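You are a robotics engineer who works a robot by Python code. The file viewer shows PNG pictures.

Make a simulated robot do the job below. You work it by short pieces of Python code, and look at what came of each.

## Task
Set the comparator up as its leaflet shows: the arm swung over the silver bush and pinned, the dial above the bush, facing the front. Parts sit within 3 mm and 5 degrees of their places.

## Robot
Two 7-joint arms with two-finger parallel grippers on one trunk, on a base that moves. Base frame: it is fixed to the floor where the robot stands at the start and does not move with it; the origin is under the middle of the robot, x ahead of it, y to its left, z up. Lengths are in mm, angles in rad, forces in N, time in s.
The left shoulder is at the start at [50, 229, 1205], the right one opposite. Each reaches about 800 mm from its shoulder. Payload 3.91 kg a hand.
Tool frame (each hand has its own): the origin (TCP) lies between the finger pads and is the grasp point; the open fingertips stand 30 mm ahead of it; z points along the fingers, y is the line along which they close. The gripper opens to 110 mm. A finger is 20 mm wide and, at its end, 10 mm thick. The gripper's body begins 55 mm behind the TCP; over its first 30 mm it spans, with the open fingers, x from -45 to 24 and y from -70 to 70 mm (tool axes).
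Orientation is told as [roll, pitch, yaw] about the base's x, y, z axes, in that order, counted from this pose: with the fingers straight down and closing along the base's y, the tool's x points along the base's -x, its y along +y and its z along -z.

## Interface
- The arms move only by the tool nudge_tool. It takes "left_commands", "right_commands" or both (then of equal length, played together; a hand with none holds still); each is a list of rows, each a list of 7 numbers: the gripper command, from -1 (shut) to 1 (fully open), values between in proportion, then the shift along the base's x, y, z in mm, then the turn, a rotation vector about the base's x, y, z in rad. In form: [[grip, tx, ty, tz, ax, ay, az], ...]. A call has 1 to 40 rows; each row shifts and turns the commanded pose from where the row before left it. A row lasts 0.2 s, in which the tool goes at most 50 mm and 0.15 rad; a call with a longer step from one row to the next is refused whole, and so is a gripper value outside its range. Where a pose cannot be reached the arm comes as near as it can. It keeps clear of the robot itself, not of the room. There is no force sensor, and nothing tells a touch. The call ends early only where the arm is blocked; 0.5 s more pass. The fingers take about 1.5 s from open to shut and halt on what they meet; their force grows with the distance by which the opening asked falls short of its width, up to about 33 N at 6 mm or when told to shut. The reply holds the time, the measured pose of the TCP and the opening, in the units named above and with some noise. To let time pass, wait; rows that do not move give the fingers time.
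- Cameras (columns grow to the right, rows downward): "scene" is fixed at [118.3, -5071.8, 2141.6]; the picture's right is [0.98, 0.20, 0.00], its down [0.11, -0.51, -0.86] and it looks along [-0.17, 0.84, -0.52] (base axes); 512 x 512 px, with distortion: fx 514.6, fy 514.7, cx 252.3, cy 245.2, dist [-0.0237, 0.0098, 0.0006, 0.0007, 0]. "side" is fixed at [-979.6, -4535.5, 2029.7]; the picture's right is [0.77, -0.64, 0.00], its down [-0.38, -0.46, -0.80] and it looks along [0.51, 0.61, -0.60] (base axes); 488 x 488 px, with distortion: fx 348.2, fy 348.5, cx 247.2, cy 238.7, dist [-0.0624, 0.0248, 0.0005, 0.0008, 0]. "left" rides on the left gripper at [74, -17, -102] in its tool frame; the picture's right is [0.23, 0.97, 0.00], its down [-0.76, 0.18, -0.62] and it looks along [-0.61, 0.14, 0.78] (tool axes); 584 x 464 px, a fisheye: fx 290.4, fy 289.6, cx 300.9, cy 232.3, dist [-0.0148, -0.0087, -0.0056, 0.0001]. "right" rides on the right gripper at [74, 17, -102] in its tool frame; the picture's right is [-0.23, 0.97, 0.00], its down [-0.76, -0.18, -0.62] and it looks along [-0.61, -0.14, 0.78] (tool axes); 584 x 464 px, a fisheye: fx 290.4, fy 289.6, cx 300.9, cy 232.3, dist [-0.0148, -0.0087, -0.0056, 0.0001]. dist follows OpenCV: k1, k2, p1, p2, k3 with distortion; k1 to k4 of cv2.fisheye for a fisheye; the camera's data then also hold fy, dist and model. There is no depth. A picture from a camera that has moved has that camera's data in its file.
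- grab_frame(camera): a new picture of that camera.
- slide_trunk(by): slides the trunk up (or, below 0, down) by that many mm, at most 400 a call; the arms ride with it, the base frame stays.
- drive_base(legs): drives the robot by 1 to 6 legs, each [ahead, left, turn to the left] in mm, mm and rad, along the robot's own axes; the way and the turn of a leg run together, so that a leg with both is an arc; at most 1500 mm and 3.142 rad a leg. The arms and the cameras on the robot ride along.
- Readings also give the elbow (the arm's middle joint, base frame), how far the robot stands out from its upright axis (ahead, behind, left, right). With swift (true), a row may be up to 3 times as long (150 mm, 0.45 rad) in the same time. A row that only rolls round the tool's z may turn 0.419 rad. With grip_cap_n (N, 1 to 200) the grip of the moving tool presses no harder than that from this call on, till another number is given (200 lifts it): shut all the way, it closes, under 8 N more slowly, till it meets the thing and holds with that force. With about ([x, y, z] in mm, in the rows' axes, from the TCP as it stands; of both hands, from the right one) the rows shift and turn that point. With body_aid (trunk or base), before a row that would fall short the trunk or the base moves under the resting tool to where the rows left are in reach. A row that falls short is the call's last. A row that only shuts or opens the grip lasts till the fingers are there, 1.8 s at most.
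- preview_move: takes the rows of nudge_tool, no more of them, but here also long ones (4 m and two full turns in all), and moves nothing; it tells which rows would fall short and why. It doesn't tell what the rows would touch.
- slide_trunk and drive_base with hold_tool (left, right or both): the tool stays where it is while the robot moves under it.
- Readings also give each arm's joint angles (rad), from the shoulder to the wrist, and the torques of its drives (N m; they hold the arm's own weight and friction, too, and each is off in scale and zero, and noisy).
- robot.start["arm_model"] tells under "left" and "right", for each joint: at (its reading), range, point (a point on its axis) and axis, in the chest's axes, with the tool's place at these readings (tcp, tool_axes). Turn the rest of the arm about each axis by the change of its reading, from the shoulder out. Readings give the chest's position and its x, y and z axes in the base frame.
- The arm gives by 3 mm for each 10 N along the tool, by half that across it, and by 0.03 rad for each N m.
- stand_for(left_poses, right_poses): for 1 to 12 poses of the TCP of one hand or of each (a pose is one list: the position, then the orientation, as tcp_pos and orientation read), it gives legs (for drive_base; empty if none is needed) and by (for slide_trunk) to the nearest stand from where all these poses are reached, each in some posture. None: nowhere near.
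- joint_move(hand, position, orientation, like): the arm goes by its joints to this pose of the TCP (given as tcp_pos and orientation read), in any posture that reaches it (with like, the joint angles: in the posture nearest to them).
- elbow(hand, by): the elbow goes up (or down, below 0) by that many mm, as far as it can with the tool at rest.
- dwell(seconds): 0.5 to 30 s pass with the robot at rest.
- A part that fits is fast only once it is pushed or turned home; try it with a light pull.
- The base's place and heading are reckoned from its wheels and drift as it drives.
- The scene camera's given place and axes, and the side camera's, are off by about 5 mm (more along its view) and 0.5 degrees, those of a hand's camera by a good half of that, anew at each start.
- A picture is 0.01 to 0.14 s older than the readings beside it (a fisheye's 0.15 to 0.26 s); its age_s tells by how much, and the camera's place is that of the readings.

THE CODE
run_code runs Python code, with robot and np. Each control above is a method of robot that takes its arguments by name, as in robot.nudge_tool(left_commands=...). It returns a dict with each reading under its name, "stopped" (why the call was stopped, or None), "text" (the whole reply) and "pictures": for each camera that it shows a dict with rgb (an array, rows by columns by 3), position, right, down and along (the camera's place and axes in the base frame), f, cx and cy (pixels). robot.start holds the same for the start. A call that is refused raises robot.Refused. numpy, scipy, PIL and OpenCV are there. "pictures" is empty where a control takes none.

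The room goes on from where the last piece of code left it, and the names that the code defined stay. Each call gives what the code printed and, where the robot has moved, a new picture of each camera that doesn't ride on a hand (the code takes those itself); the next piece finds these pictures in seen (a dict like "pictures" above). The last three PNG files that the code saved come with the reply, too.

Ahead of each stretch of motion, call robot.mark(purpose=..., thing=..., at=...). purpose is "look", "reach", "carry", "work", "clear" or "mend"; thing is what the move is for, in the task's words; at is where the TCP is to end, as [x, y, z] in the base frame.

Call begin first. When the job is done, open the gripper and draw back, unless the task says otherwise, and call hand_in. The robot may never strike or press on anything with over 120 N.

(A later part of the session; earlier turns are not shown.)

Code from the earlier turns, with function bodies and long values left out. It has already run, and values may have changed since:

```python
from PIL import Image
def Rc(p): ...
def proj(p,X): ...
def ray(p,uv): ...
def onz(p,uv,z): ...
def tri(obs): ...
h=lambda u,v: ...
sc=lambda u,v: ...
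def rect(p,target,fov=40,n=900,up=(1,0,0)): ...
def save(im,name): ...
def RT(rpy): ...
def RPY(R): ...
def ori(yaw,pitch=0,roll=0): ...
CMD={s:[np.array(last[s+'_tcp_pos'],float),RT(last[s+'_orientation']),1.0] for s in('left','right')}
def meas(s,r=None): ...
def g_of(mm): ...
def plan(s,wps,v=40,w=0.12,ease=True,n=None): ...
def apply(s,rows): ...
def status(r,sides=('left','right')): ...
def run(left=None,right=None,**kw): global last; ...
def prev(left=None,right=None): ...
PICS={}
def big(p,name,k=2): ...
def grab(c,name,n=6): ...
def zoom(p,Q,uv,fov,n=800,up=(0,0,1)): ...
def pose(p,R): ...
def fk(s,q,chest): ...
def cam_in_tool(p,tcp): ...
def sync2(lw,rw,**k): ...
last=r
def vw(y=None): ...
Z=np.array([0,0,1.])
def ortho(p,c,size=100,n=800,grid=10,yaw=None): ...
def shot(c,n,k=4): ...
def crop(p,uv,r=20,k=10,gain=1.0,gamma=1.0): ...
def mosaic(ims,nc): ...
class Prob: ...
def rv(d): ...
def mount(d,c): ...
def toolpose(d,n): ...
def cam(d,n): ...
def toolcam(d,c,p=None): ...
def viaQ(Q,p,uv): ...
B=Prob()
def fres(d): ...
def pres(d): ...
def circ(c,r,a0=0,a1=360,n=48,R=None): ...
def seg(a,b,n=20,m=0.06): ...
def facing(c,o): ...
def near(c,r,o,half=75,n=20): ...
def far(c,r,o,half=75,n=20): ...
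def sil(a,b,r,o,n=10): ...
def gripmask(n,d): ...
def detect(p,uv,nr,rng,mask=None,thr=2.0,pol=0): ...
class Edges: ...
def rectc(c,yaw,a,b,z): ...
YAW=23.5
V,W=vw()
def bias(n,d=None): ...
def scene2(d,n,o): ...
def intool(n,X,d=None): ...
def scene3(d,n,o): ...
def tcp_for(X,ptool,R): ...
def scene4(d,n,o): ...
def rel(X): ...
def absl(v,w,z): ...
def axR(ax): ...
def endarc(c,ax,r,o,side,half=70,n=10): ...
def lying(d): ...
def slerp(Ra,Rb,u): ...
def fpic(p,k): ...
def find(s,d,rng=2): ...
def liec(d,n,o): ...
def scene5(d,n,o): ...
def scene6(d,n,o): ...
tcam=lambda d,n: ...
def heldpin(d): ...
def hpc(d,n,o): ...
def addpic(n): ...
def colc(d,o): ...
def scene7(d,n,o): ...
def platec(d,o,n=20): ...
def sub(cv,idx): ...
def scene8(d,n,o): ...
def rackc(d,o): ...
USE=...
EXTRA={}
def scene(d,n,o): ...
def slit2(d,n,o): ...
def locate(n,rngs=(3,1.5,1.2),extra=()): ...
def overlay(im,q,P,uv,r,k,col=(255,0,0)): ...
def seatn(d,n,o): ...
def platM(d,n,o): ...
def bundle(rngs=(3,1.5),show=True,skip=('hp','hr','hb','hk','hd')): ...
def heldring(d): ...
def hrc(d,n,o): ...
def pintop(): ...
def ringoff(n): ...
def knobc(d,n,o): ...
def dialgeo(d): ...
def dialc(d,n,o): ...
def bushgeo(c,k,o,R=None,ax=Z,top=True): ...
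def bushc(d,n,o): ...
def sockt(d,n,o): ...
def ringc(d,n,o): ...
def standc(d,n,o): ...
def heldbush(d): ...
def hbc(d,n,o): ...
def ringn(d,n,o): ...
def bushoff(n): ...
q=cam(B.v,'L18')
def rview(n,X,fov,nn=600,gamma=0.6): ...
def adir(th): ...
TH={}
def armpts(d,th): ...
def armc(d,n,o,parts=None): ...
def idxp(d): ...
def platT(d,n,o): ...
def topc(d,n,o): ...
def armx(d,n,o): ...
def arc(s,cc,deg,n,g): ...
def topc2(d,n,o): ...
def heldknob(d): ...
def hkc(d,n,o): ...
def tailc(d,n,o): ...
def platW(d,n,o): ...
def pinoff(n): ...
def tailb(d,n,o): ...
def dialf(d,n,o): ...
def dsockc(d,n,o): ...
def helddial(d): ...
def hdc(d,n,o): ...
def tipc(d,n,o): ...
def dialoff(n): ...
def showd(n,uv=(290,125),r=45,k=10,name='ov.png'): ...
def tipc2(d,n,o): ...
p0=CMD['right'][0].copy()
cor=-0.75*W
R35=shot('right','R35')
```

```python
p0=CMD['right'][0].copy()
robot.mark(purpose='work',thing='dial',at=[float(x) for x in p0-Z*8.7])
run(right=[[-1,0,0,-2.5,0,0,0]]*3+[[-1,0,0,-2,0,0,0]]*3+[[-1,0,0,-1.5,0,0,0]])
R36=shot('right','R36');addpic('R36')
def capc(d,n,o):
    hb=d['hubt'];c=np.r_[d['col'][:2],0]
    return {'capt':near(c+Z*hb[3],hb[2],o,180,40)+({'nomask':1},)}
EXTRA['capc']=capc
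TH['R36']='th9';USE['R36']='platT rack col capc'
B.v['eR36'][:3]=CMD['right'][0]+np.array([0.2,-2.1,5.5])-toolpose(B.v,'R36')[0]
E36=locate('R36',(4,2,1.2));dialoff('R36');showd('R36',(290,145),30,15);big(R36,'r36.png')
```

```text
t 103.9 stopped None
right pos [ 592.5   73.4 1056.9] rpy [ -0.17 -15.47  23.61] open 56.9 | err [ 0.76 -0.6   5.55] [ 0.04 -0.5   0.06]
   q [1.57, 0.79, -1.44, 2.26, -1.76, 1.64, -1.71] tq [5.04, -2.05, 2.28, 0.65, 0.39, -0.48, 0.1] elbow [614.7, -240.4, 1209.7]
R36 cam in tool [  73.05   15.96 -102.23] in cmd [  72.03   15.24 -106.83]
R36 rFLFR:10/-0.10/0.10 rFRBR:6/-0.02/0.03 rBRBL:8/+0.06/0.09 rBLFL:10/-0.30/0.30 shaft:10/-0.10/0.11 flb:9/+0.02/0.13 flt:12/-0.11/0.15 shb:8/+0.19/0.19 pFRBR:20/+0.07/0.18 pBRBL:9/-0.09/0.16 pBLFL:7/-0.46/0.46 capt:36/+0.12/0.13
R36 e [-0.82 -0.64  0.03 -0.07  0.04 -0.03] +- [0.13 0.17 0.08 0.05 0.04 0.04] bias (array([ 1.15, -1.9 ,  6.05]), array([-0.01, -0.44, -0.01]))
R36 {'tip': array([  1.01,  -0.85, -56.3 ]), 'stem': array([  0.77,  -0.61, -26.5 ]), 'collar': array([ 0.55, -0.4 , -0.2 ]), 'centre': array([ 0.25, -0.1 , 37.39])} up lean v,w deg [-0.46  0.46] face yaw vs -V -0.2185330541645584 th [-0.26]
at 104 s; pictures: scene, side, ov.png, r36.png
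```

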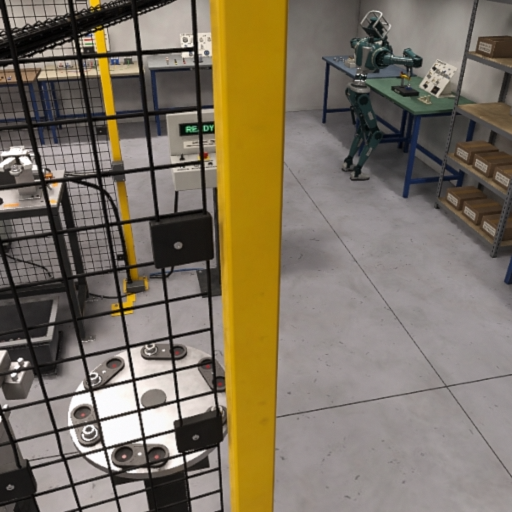

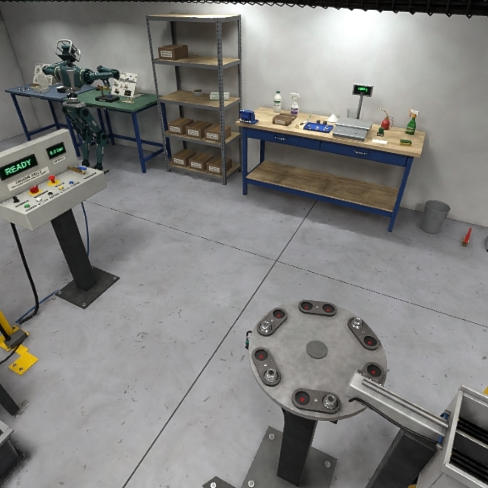

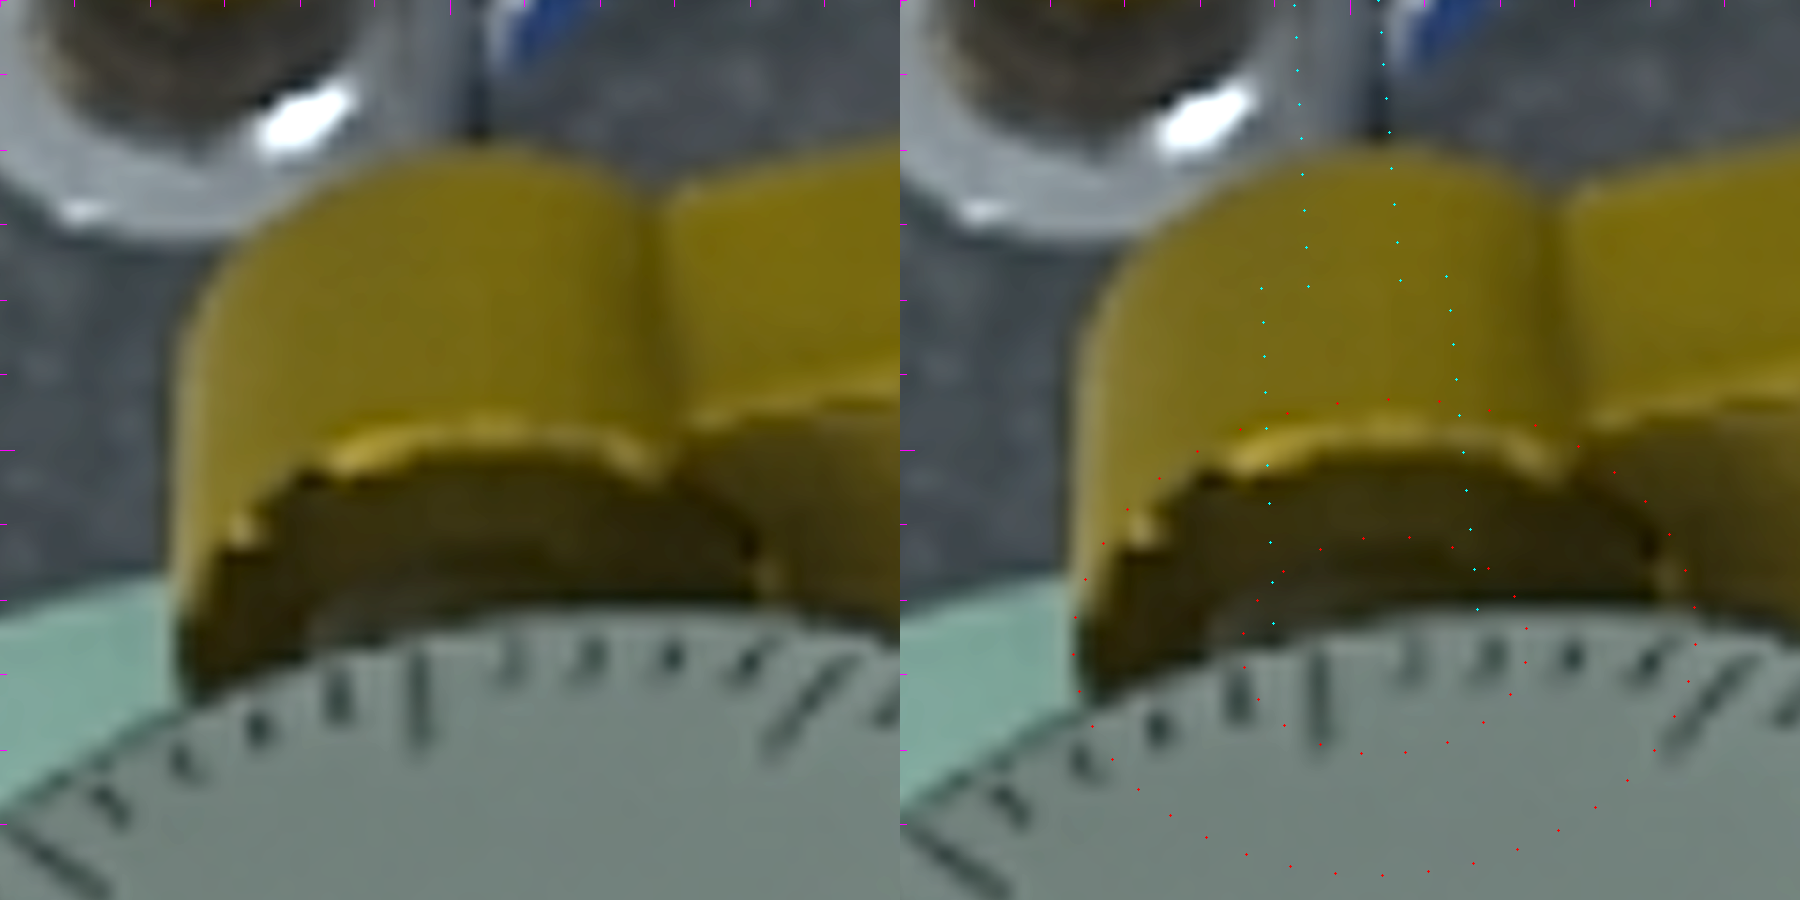

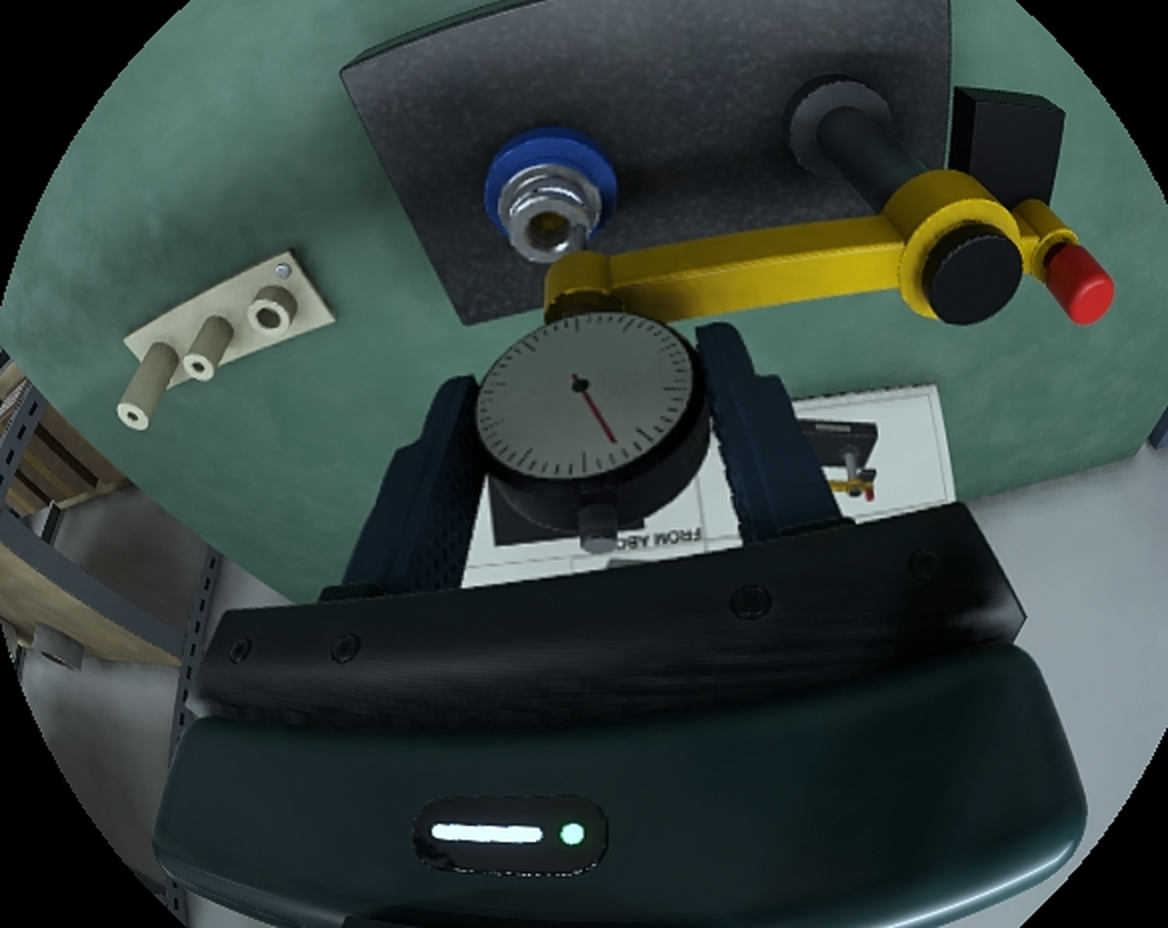

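```python
print({k:(p['cam'],np.round(rel(np.array(p['position'])))) for k,p in PICS.items() if k in('L2','R2','L3','R3','L4','R4','L5','R5')})
p0=CMD['right'][0].copy();print(rel(p0))
for tgt in [absl(-120,-40,1140),absl(-100,-90,1140)]:
    rows=plan('right',[(p0+Z*40-V*15,None,g_of(85)),(tgt,None,g_of(85))],v=35)
    r=robot.preview_move(right_commands=rows);print(r['text'][:400])
Lnow=grab('left','Lnow',4);big(Lnow,'lnow.png')
import os;print(sorted([f for f in os.listdir('.') if f.endswith('.png')]))
```

```text
{'L2': ('left', array([ -34.,  513., 1145.])), 'R2': ('right', array([ -70., -161., 1163.])), 'L3': ('left', array([  -1.,  500., 1016.])), 'R3': ('right', array([ -29., -183., 1046.])), 'L4': ('left', array([ -6., 495., 986.])), 'R4': ('right', array([ -31., -177., 1012.])), 'L5': ('left', array([ -5., 495., 986.])), 'R5': ('right', array([ -31., -177., 1012.]))}
[  -6.81   14.29 1051.35]
right hand would fall short: row 6, 7 (row 6: joint 4 at its end (1 is at the shoulder); short by 22.0 mm and 0.0 rad; the last pose is in reach with the trunk moved by -50.0 mm; with body_aid the robot looks for a place from which the rows are in reach)
right hand would fall short: row 8 (row 8: joint 4 at its end (1 is at the shoulder); short by 7.0 mm and 0.0 rad; the last pose is in reach with the trunk moved by -50.0 mm; with body_aid the robot looks for a place from which the rows are in reach)
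['a.png', 'b.png', 'c.png', 'd.png', 'left.png', 'lnow.png', 'ov.png', 'r32.png', 'r33.png', 'r35.png', 'r36.png', 'right.png', 'sc.png']
at 104 s; pictures: scene, side, lnow.png
```

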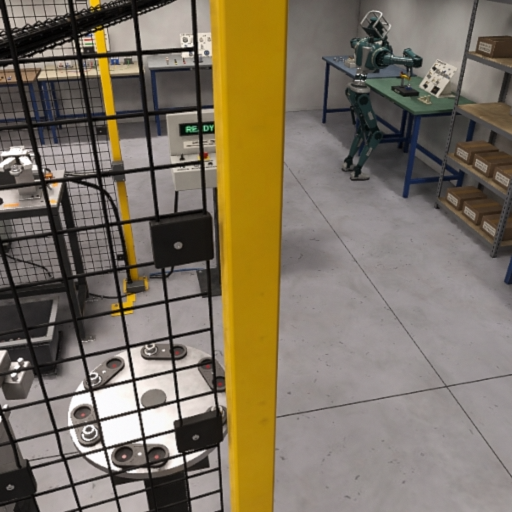

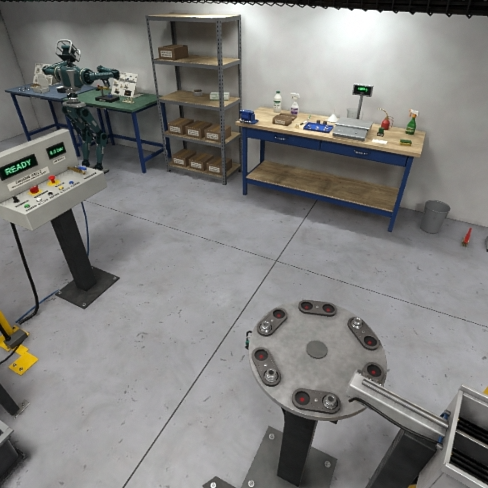

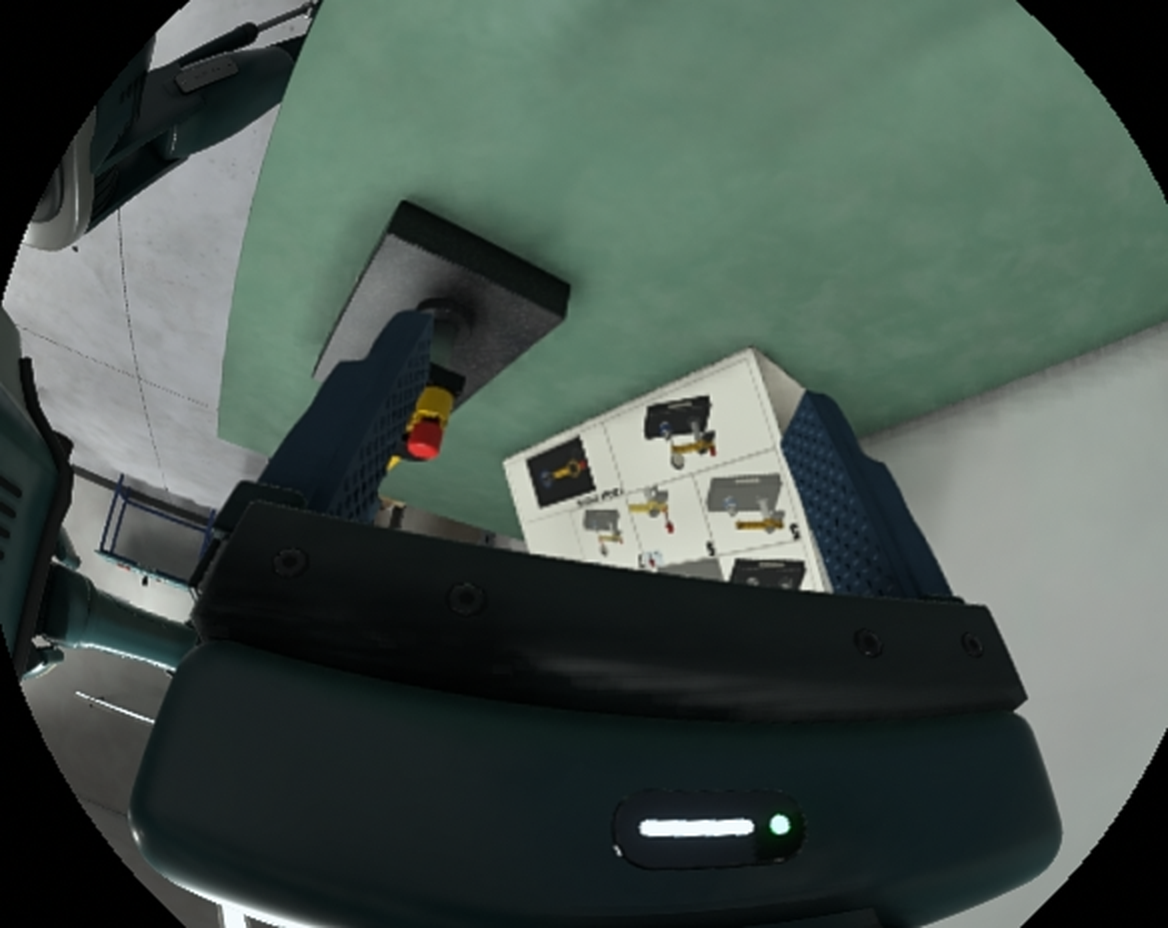

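```python
for tgt,pit in [(absl(-80,10,1170),-15),(absl(-100,10,1160),-5),(absl(-90,-60,1160),-10),(absl(-70,-110,1160),-10),(absl(-60,-150,1150),-15)]:
    rows=plan('right',[(p0+Z*45-V*15,None,g_of(85)),(tgt,ori(YAW,pit),g_of(85))],v=35)
    r=robot.preview_move(right_commands=rows);print(rel(tgt),pit,r['text'][:200])
d=ray(Lnow,np.array([[330,230]]));print(np.shape(d))
d=np.array(d).reshape(-1,3)[-1]
q=rect(Lnow,np.array(Lnow['position'])+d*500,fov=45,n=1000,up=(0,0,1));Image.fromarray(q['rgb']).save('a.png')
print([k for k in PICS])
big(PICS['R2'],'b.png')
```

```text
[ -80.   10. 1170.] -15 every row is in reach
[-100.   10. 1160.] -5 every row is in reach
[ -90.  -60. 1160.] -10 every row is in reach
[ -70. -110. 1160.] -10 every row is in reach
[ -60. -150. 1150.] -15 every row is in reach
Traceback (most recent call last):
  File "code90", line 4, in <module>
    d=ray(Lnow,np.array([[330,230]]));print(np.shape(d))
  File "code2", line 21, in ray
    x=(uv[0]-p['cx'])/p['f'];y=(uv[1]-p['cy'])/p['fy'];d=p['dist']
                                ~~^^^
IndexError: index 1 is out of bounds for axis 0 with size 1
at 104 s; pictures: scene, side
```

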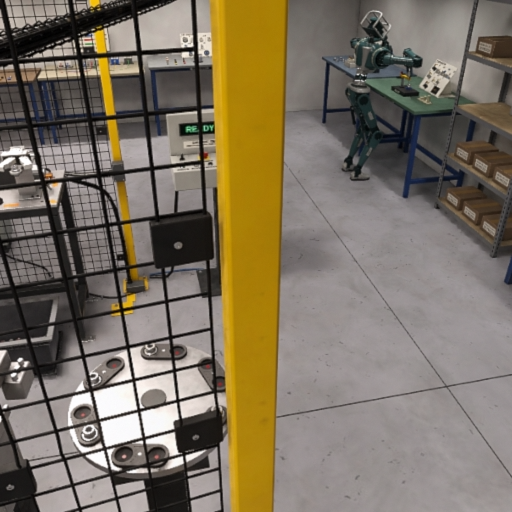

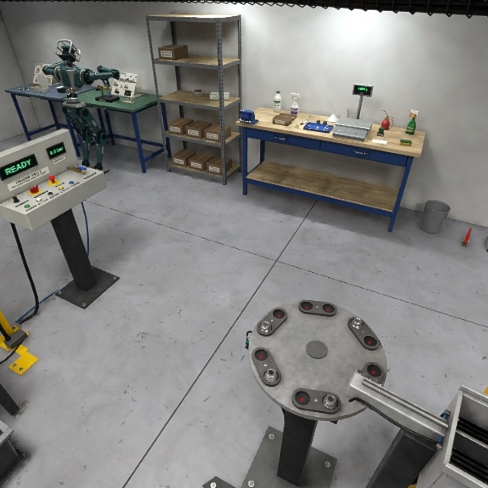

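```python
d=np.array(ray(Lnow,(335,235))).reshape(-1,3)[-1]
q=rect(Lnow,np.array(Lnow['position'])+d*500,fov=38,n=1000,up=(0,0,1));Image.fromarray(q['rgb']).save('a.png')
print([k for k in PICS])
ims=[]
for k in ['L2','R2','L3','R3']:
    ims.append(PICS[k]['rgb'][::-1,::-1])
Image.fromarray(np.vstack([np.hstack(ims[:2]),np.hstack(ims[2:])])).save('b.png')
```

```text
['L0', 'R0', 'L1', 'R0b', 'L2', 'R2', 'L3', 'R3', 'L4', 'R4', 'L5', 'R5', 'R6', 'R7', 'R8', 'R9', 'R10', 'R11', 'R12', 'R13', 'R14', 'R15', 'R16', 'L6', 'R17', 'L7', 'L8', 'L9', 'L10', 'L11', 'L12', 'L13', 'L14', 'R18', 'L15', 'R19', 'L16', 'R20', 'L17', 'L18', 'L19', 'L20', 'L21', 'L22', 'L23', 'L24', 'L25', 'L26', 'L27', 'R21', 'L28', 'R22', 'R23', 'R24', 'R25', 'L29', 'R26', 'L30', 'R27', 'R28', 'L31', 'R29', 'R30', 'R31', 'R32', 'R33', 'R34', 'R35', 'R36', 'Lnow']
at 104 s; pictures: a.png, b.png
```

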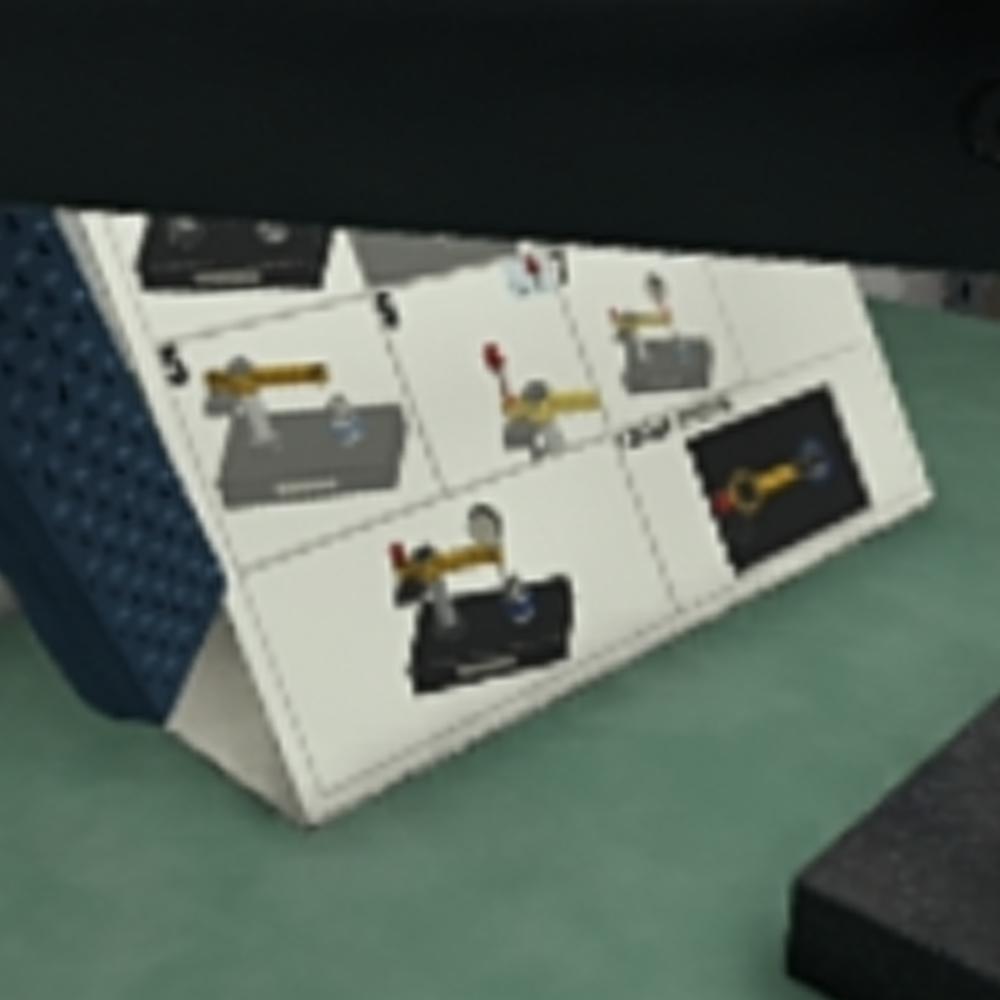

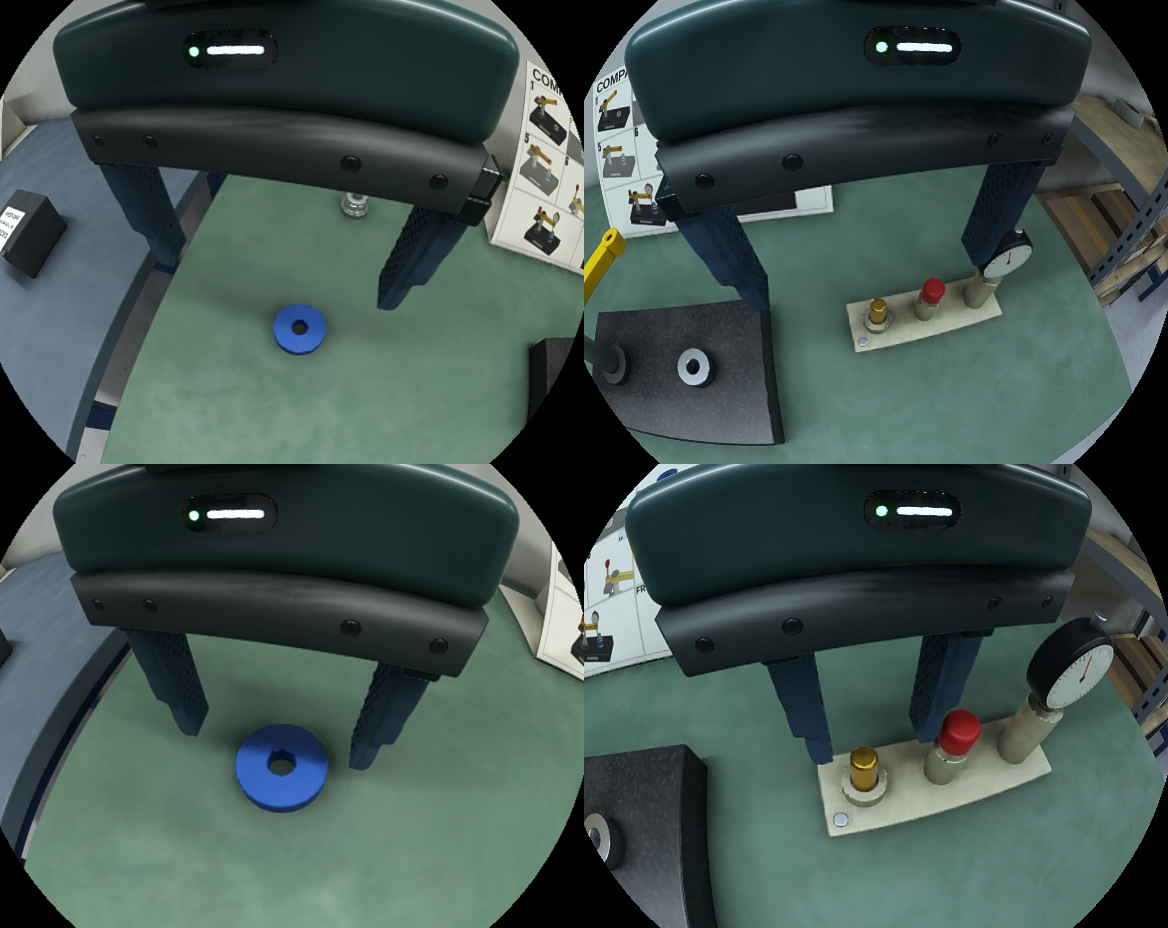

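```python
p0=CMD['right'][0].copy();tgt=absl(-100,10,1160)
robot.mark(purpose='clear',thing='dial',at=[float(x) for x in tgt])
run(right=[[-1,0,0,3,0,0,0],[-1,0,0,2.5,0,0,0],[g_of(88),0,0,0,0,0,0]])
print(last['right_opening'])
if last['right_opening']>78 and not last['stopped']:
    p0=CMD['right'][0].copy()
    run(right=plan('right',[(p0+Z*45-V*15,None,g_of(88)),(tgt,ori(YAW,-5),1.0)],v=32))
R37=shot('right','R37');addpic('R37');big(R37,'r37.png')
L32=shot('left','L32');big(L32,'l32.png')
```

```text
t 105.0 stopped None
right pos [ 592.4   72.4 1055.5] rpy [ -0.06 -14.73  23.49] open 87.9 | err [ 0.66 -1.6  -1.35] [-0.16  0.23 -0.02]
   q [1.57, 0.78, -1.44, 2.25, -1.75, 1.64, -1.71] tq [8.27, 0.05, 6.74, 0.14, -0.22, -0.1, 0.03] elbow [618.0, -236.8, 1209.7]
87.9
t 106.8 stopped None
right pos [ 509.1   32.  1159.8] rpy [ 0.   -5.21 23.61] open 109.9 | err [ 1.12 -0.9  -0.2 ] [ 0.09 -0.2   0.11]
   q [1.85, 0.8, -1.27, 2.34, -1.16, 1.78, -1.56] tq [7.5, -0.93, 5.75, -2.42, 0.01, 0.05, -0.01] elbow [603.7, -246.0, 1277.9]
R37 cam in tool [  72.95   16.54 -103.36] in cmd [  72.72   15.11 -102.83]
L32 cam in tool [  73.51  -18.3  -100.64] in cmd [  72.69  -16.3  -100.26]
at 107 s; pictures: scene, side, r37.png, l32.png
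```

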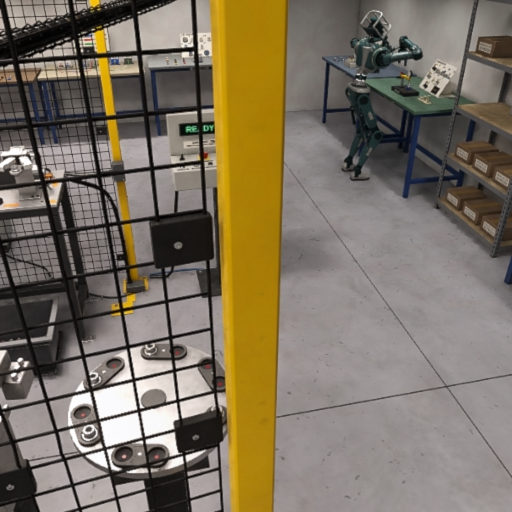

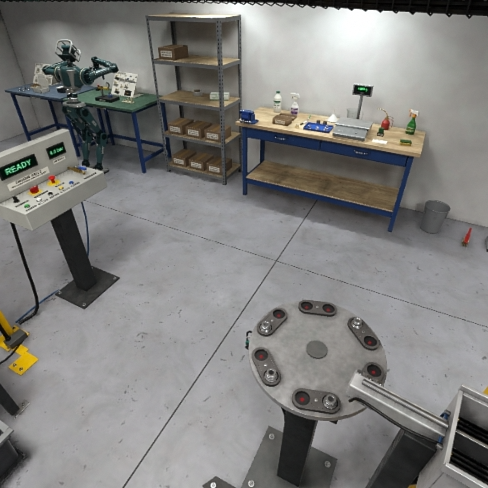

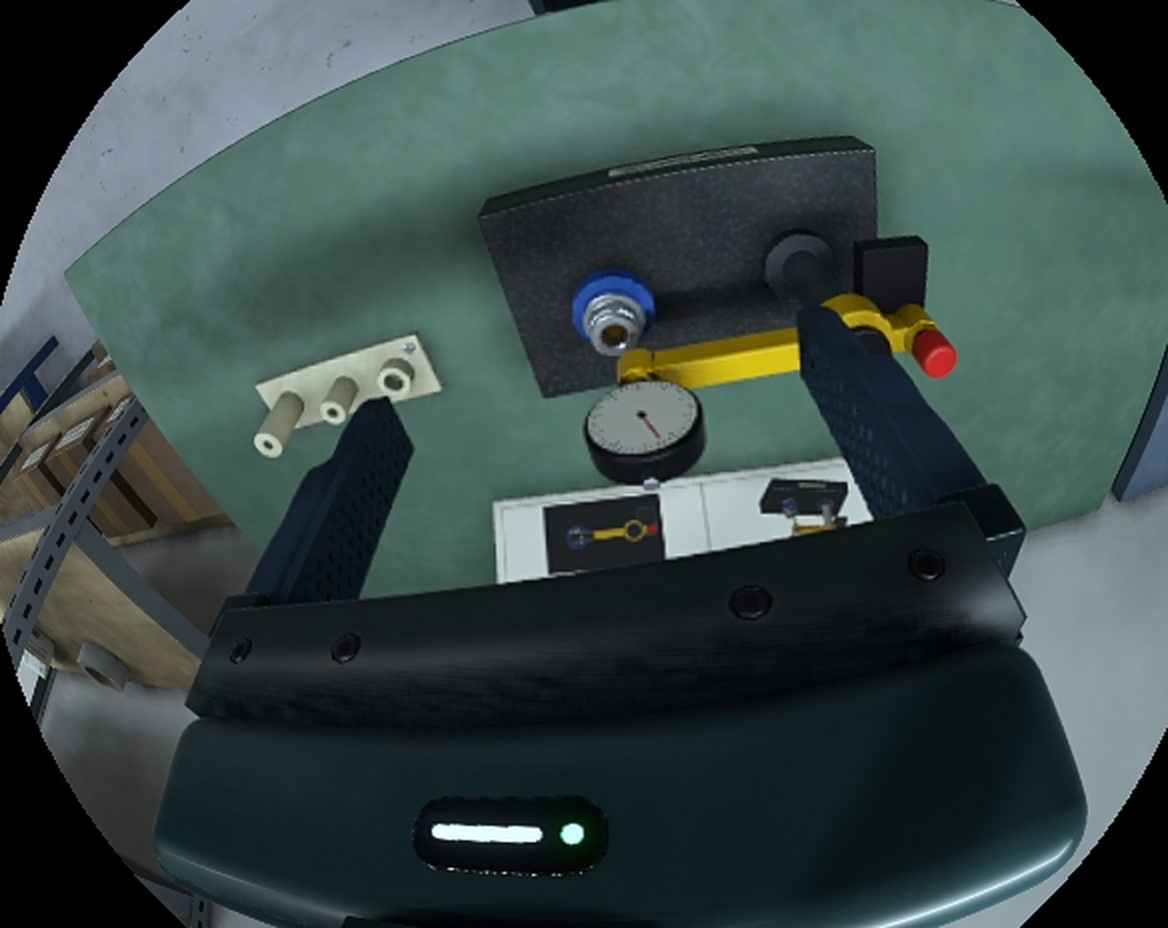

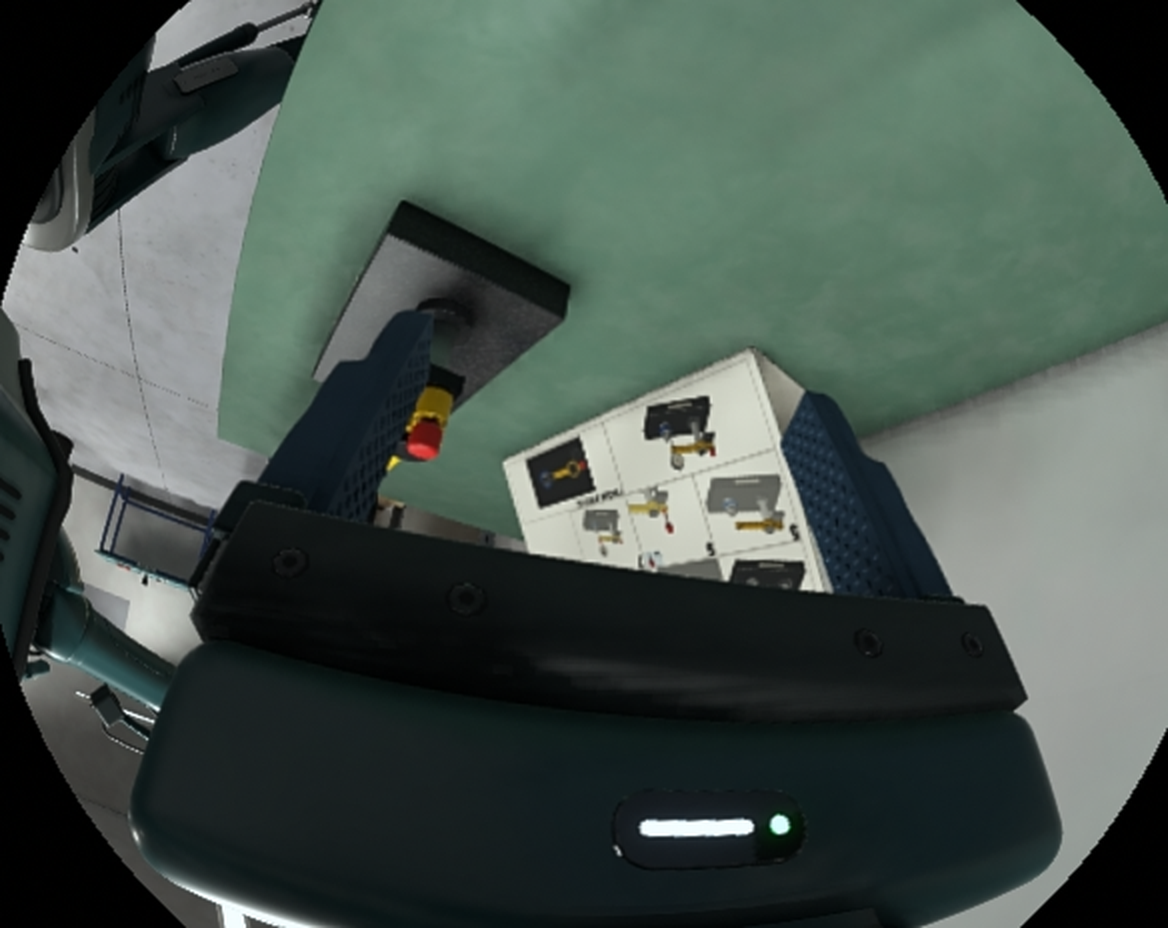

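```python
USE['R37']='platT rack';TH['R37']='th9'
E37=locate('R37',(3,1.5,1.2))
ti=armpts(B.v,B.v['th9'][0])[1]
B.add('fd',[0,37.6,0],[1,5,10])
def fdc(d,n,o):
    x=d['fd'];k=d['dial'];v,w=vw(YAW+x[2]);c=ti+V*x[0]+Z*x[1]
    return {'face':circ(c-v*k[5],k[4]-1.3,n=72,R=axR(-v))+({'nomask':1},)}
EF=Edges(fdc,['R37'])
for rng in (3,1.5,1.2):EF.find(B.v,rng);B.solve(EF.res,['fd'])
EF.report(B.v);print('dial v, z above boss, yaw',B.v['fd'],B.sd['fd'],'plate yaw',B.v['plate'], 'YAW',YAW)
q=cam(B.v,'R37');uv=(320,185);r=65;k=7
im=crop(R37,uv,r,k,1.2,0.8);im0=im.copy()
overlay(im,q,fdc(B.v,0,0)['face'][0],uv,r,k)
s=B.v['seat2'];print(s,B.v['blue2'],[ (kk,B.v[kk]) for kk in B.v if kk.startswith(('ring','bush','knob'))])
overlay(im,q,circ(np.r_[s[:2],948.3],15,n=40)[0],uv,r,k)
Image.fromarray(np.hstack([im0[::-1,::-1],im[::-1,::-1]])).save('a.png')
qq=rect(R37,absl(0,70,960),fov=55,n=1100,up=(0,0,1));Image.fromarray(qq['rgb']).save('b.png')
```

```text
R37 rFLFR:10/-0.01/0.04 rFRBR:6/-0.02/0.04 rBRBL:6/-0.05/0.10 rBLFL:10/-0.26/0.26 pFRBR:20/-0.01/0.09 pBRBL:5/+0.02/0.13 pBLFL:10/-0.07/0.12
R37 e [ 0.16 -0.21 -2.35 -0.05 -0.01 -0.02] +- [0.6  0.46 0.3  0.08 0.09 0.07] bias (array([ 2.27, -1.26, -1.16]), array([-0.01, -0.17,  0.07]))
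R37 face:72/+0.04/0.13
dial v, z above boss, yaw [ 0.38 37.5   0.42] [0.3  0.36 0.22] plate yaw [579.09 119.94  23.51 158.54 268.66 889.59] YAW 23.5
[603.67  63.61 905.43  19.61   8.32] [461.3  561.73 863.88  26.73   8.26] [('knob', array([ 763.74, -206.96,  991.25])), ('knobr', array([ 739.17, -148.64,  919.97,   10.77,  901.09])), ('bush', array([652.18, 601.63,  19.82,   8.56,  14.1 ,  27.62,   9.03])), ('ring', array([603.07,  63.71, 920.76]))]
at 107 s; pictures: a.png, b.png
```

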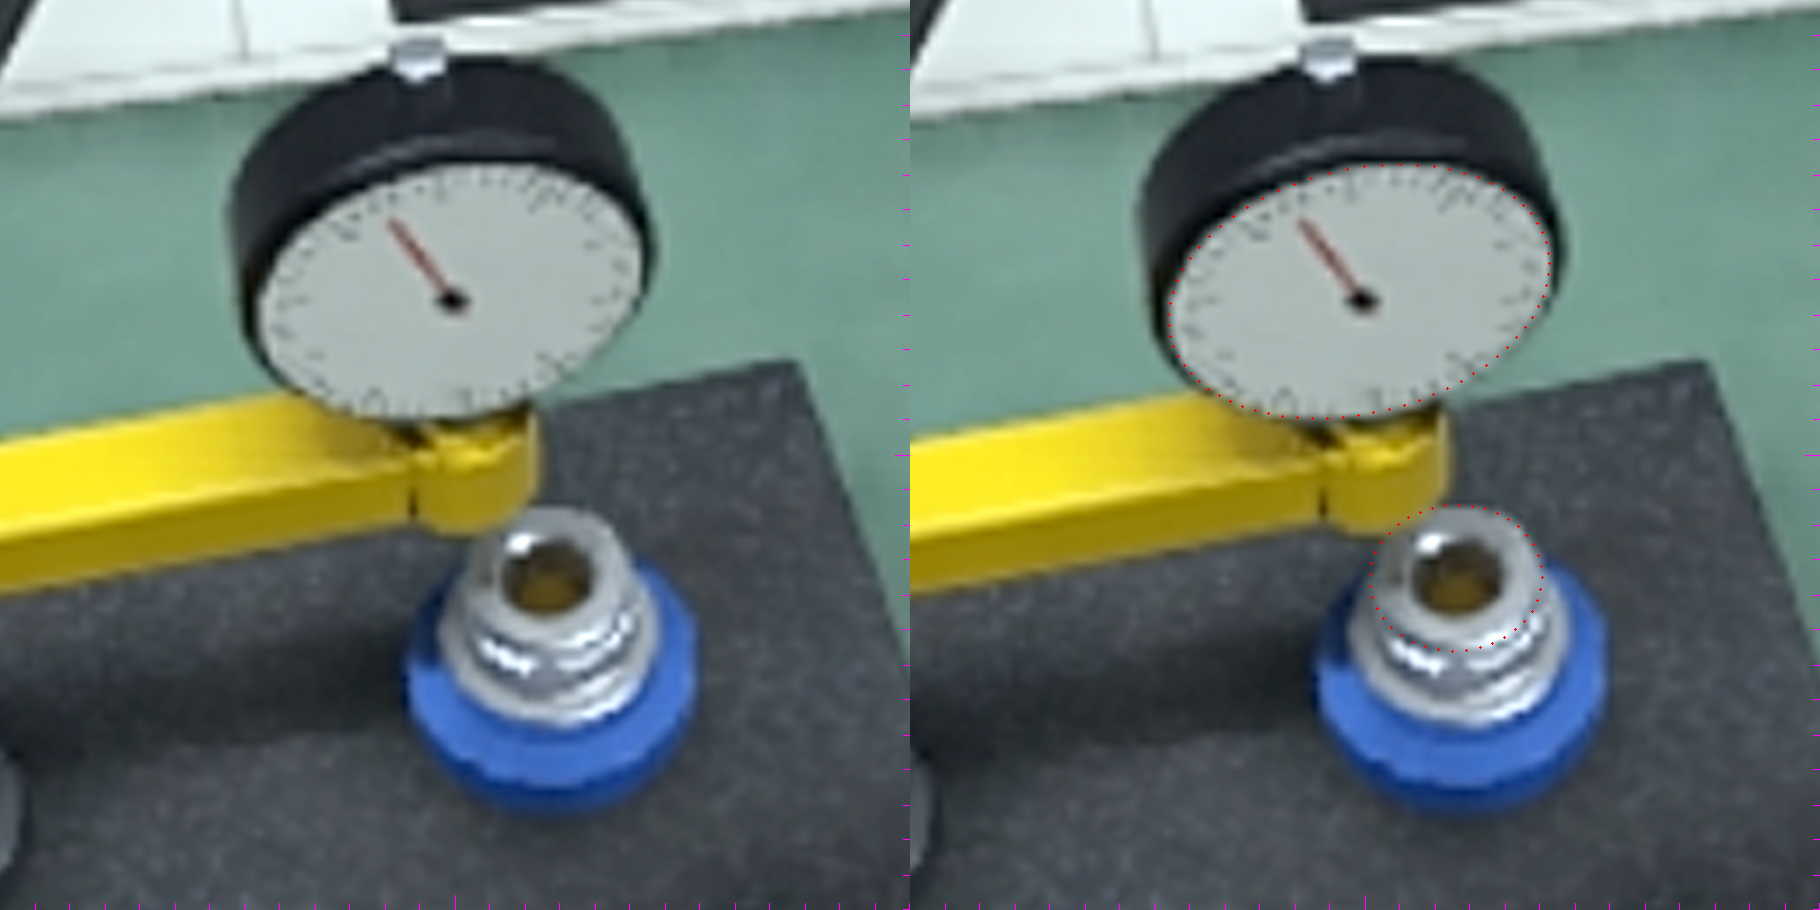

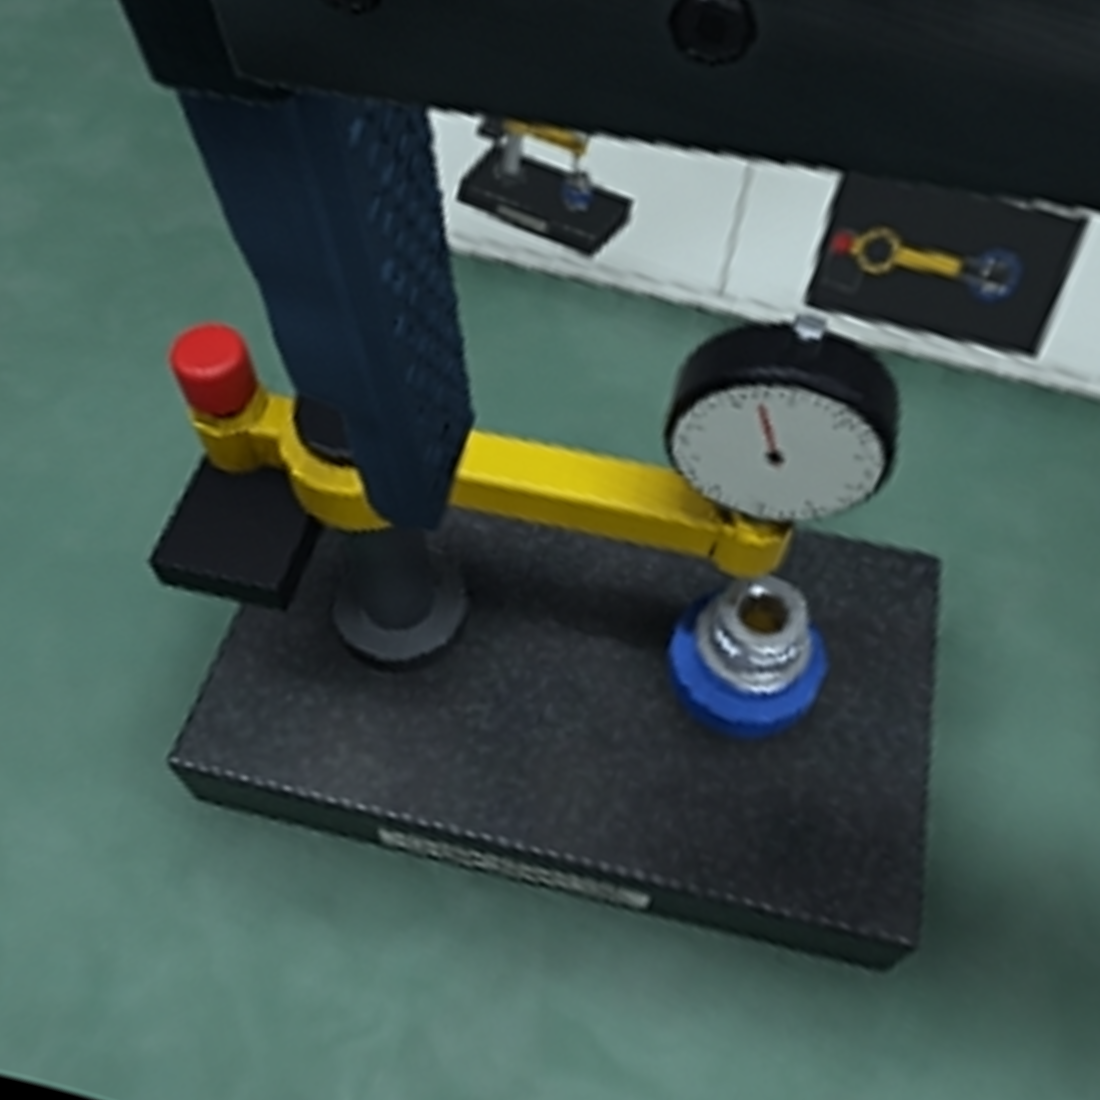

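Request:
hand_in()

```text
Handed in.
```

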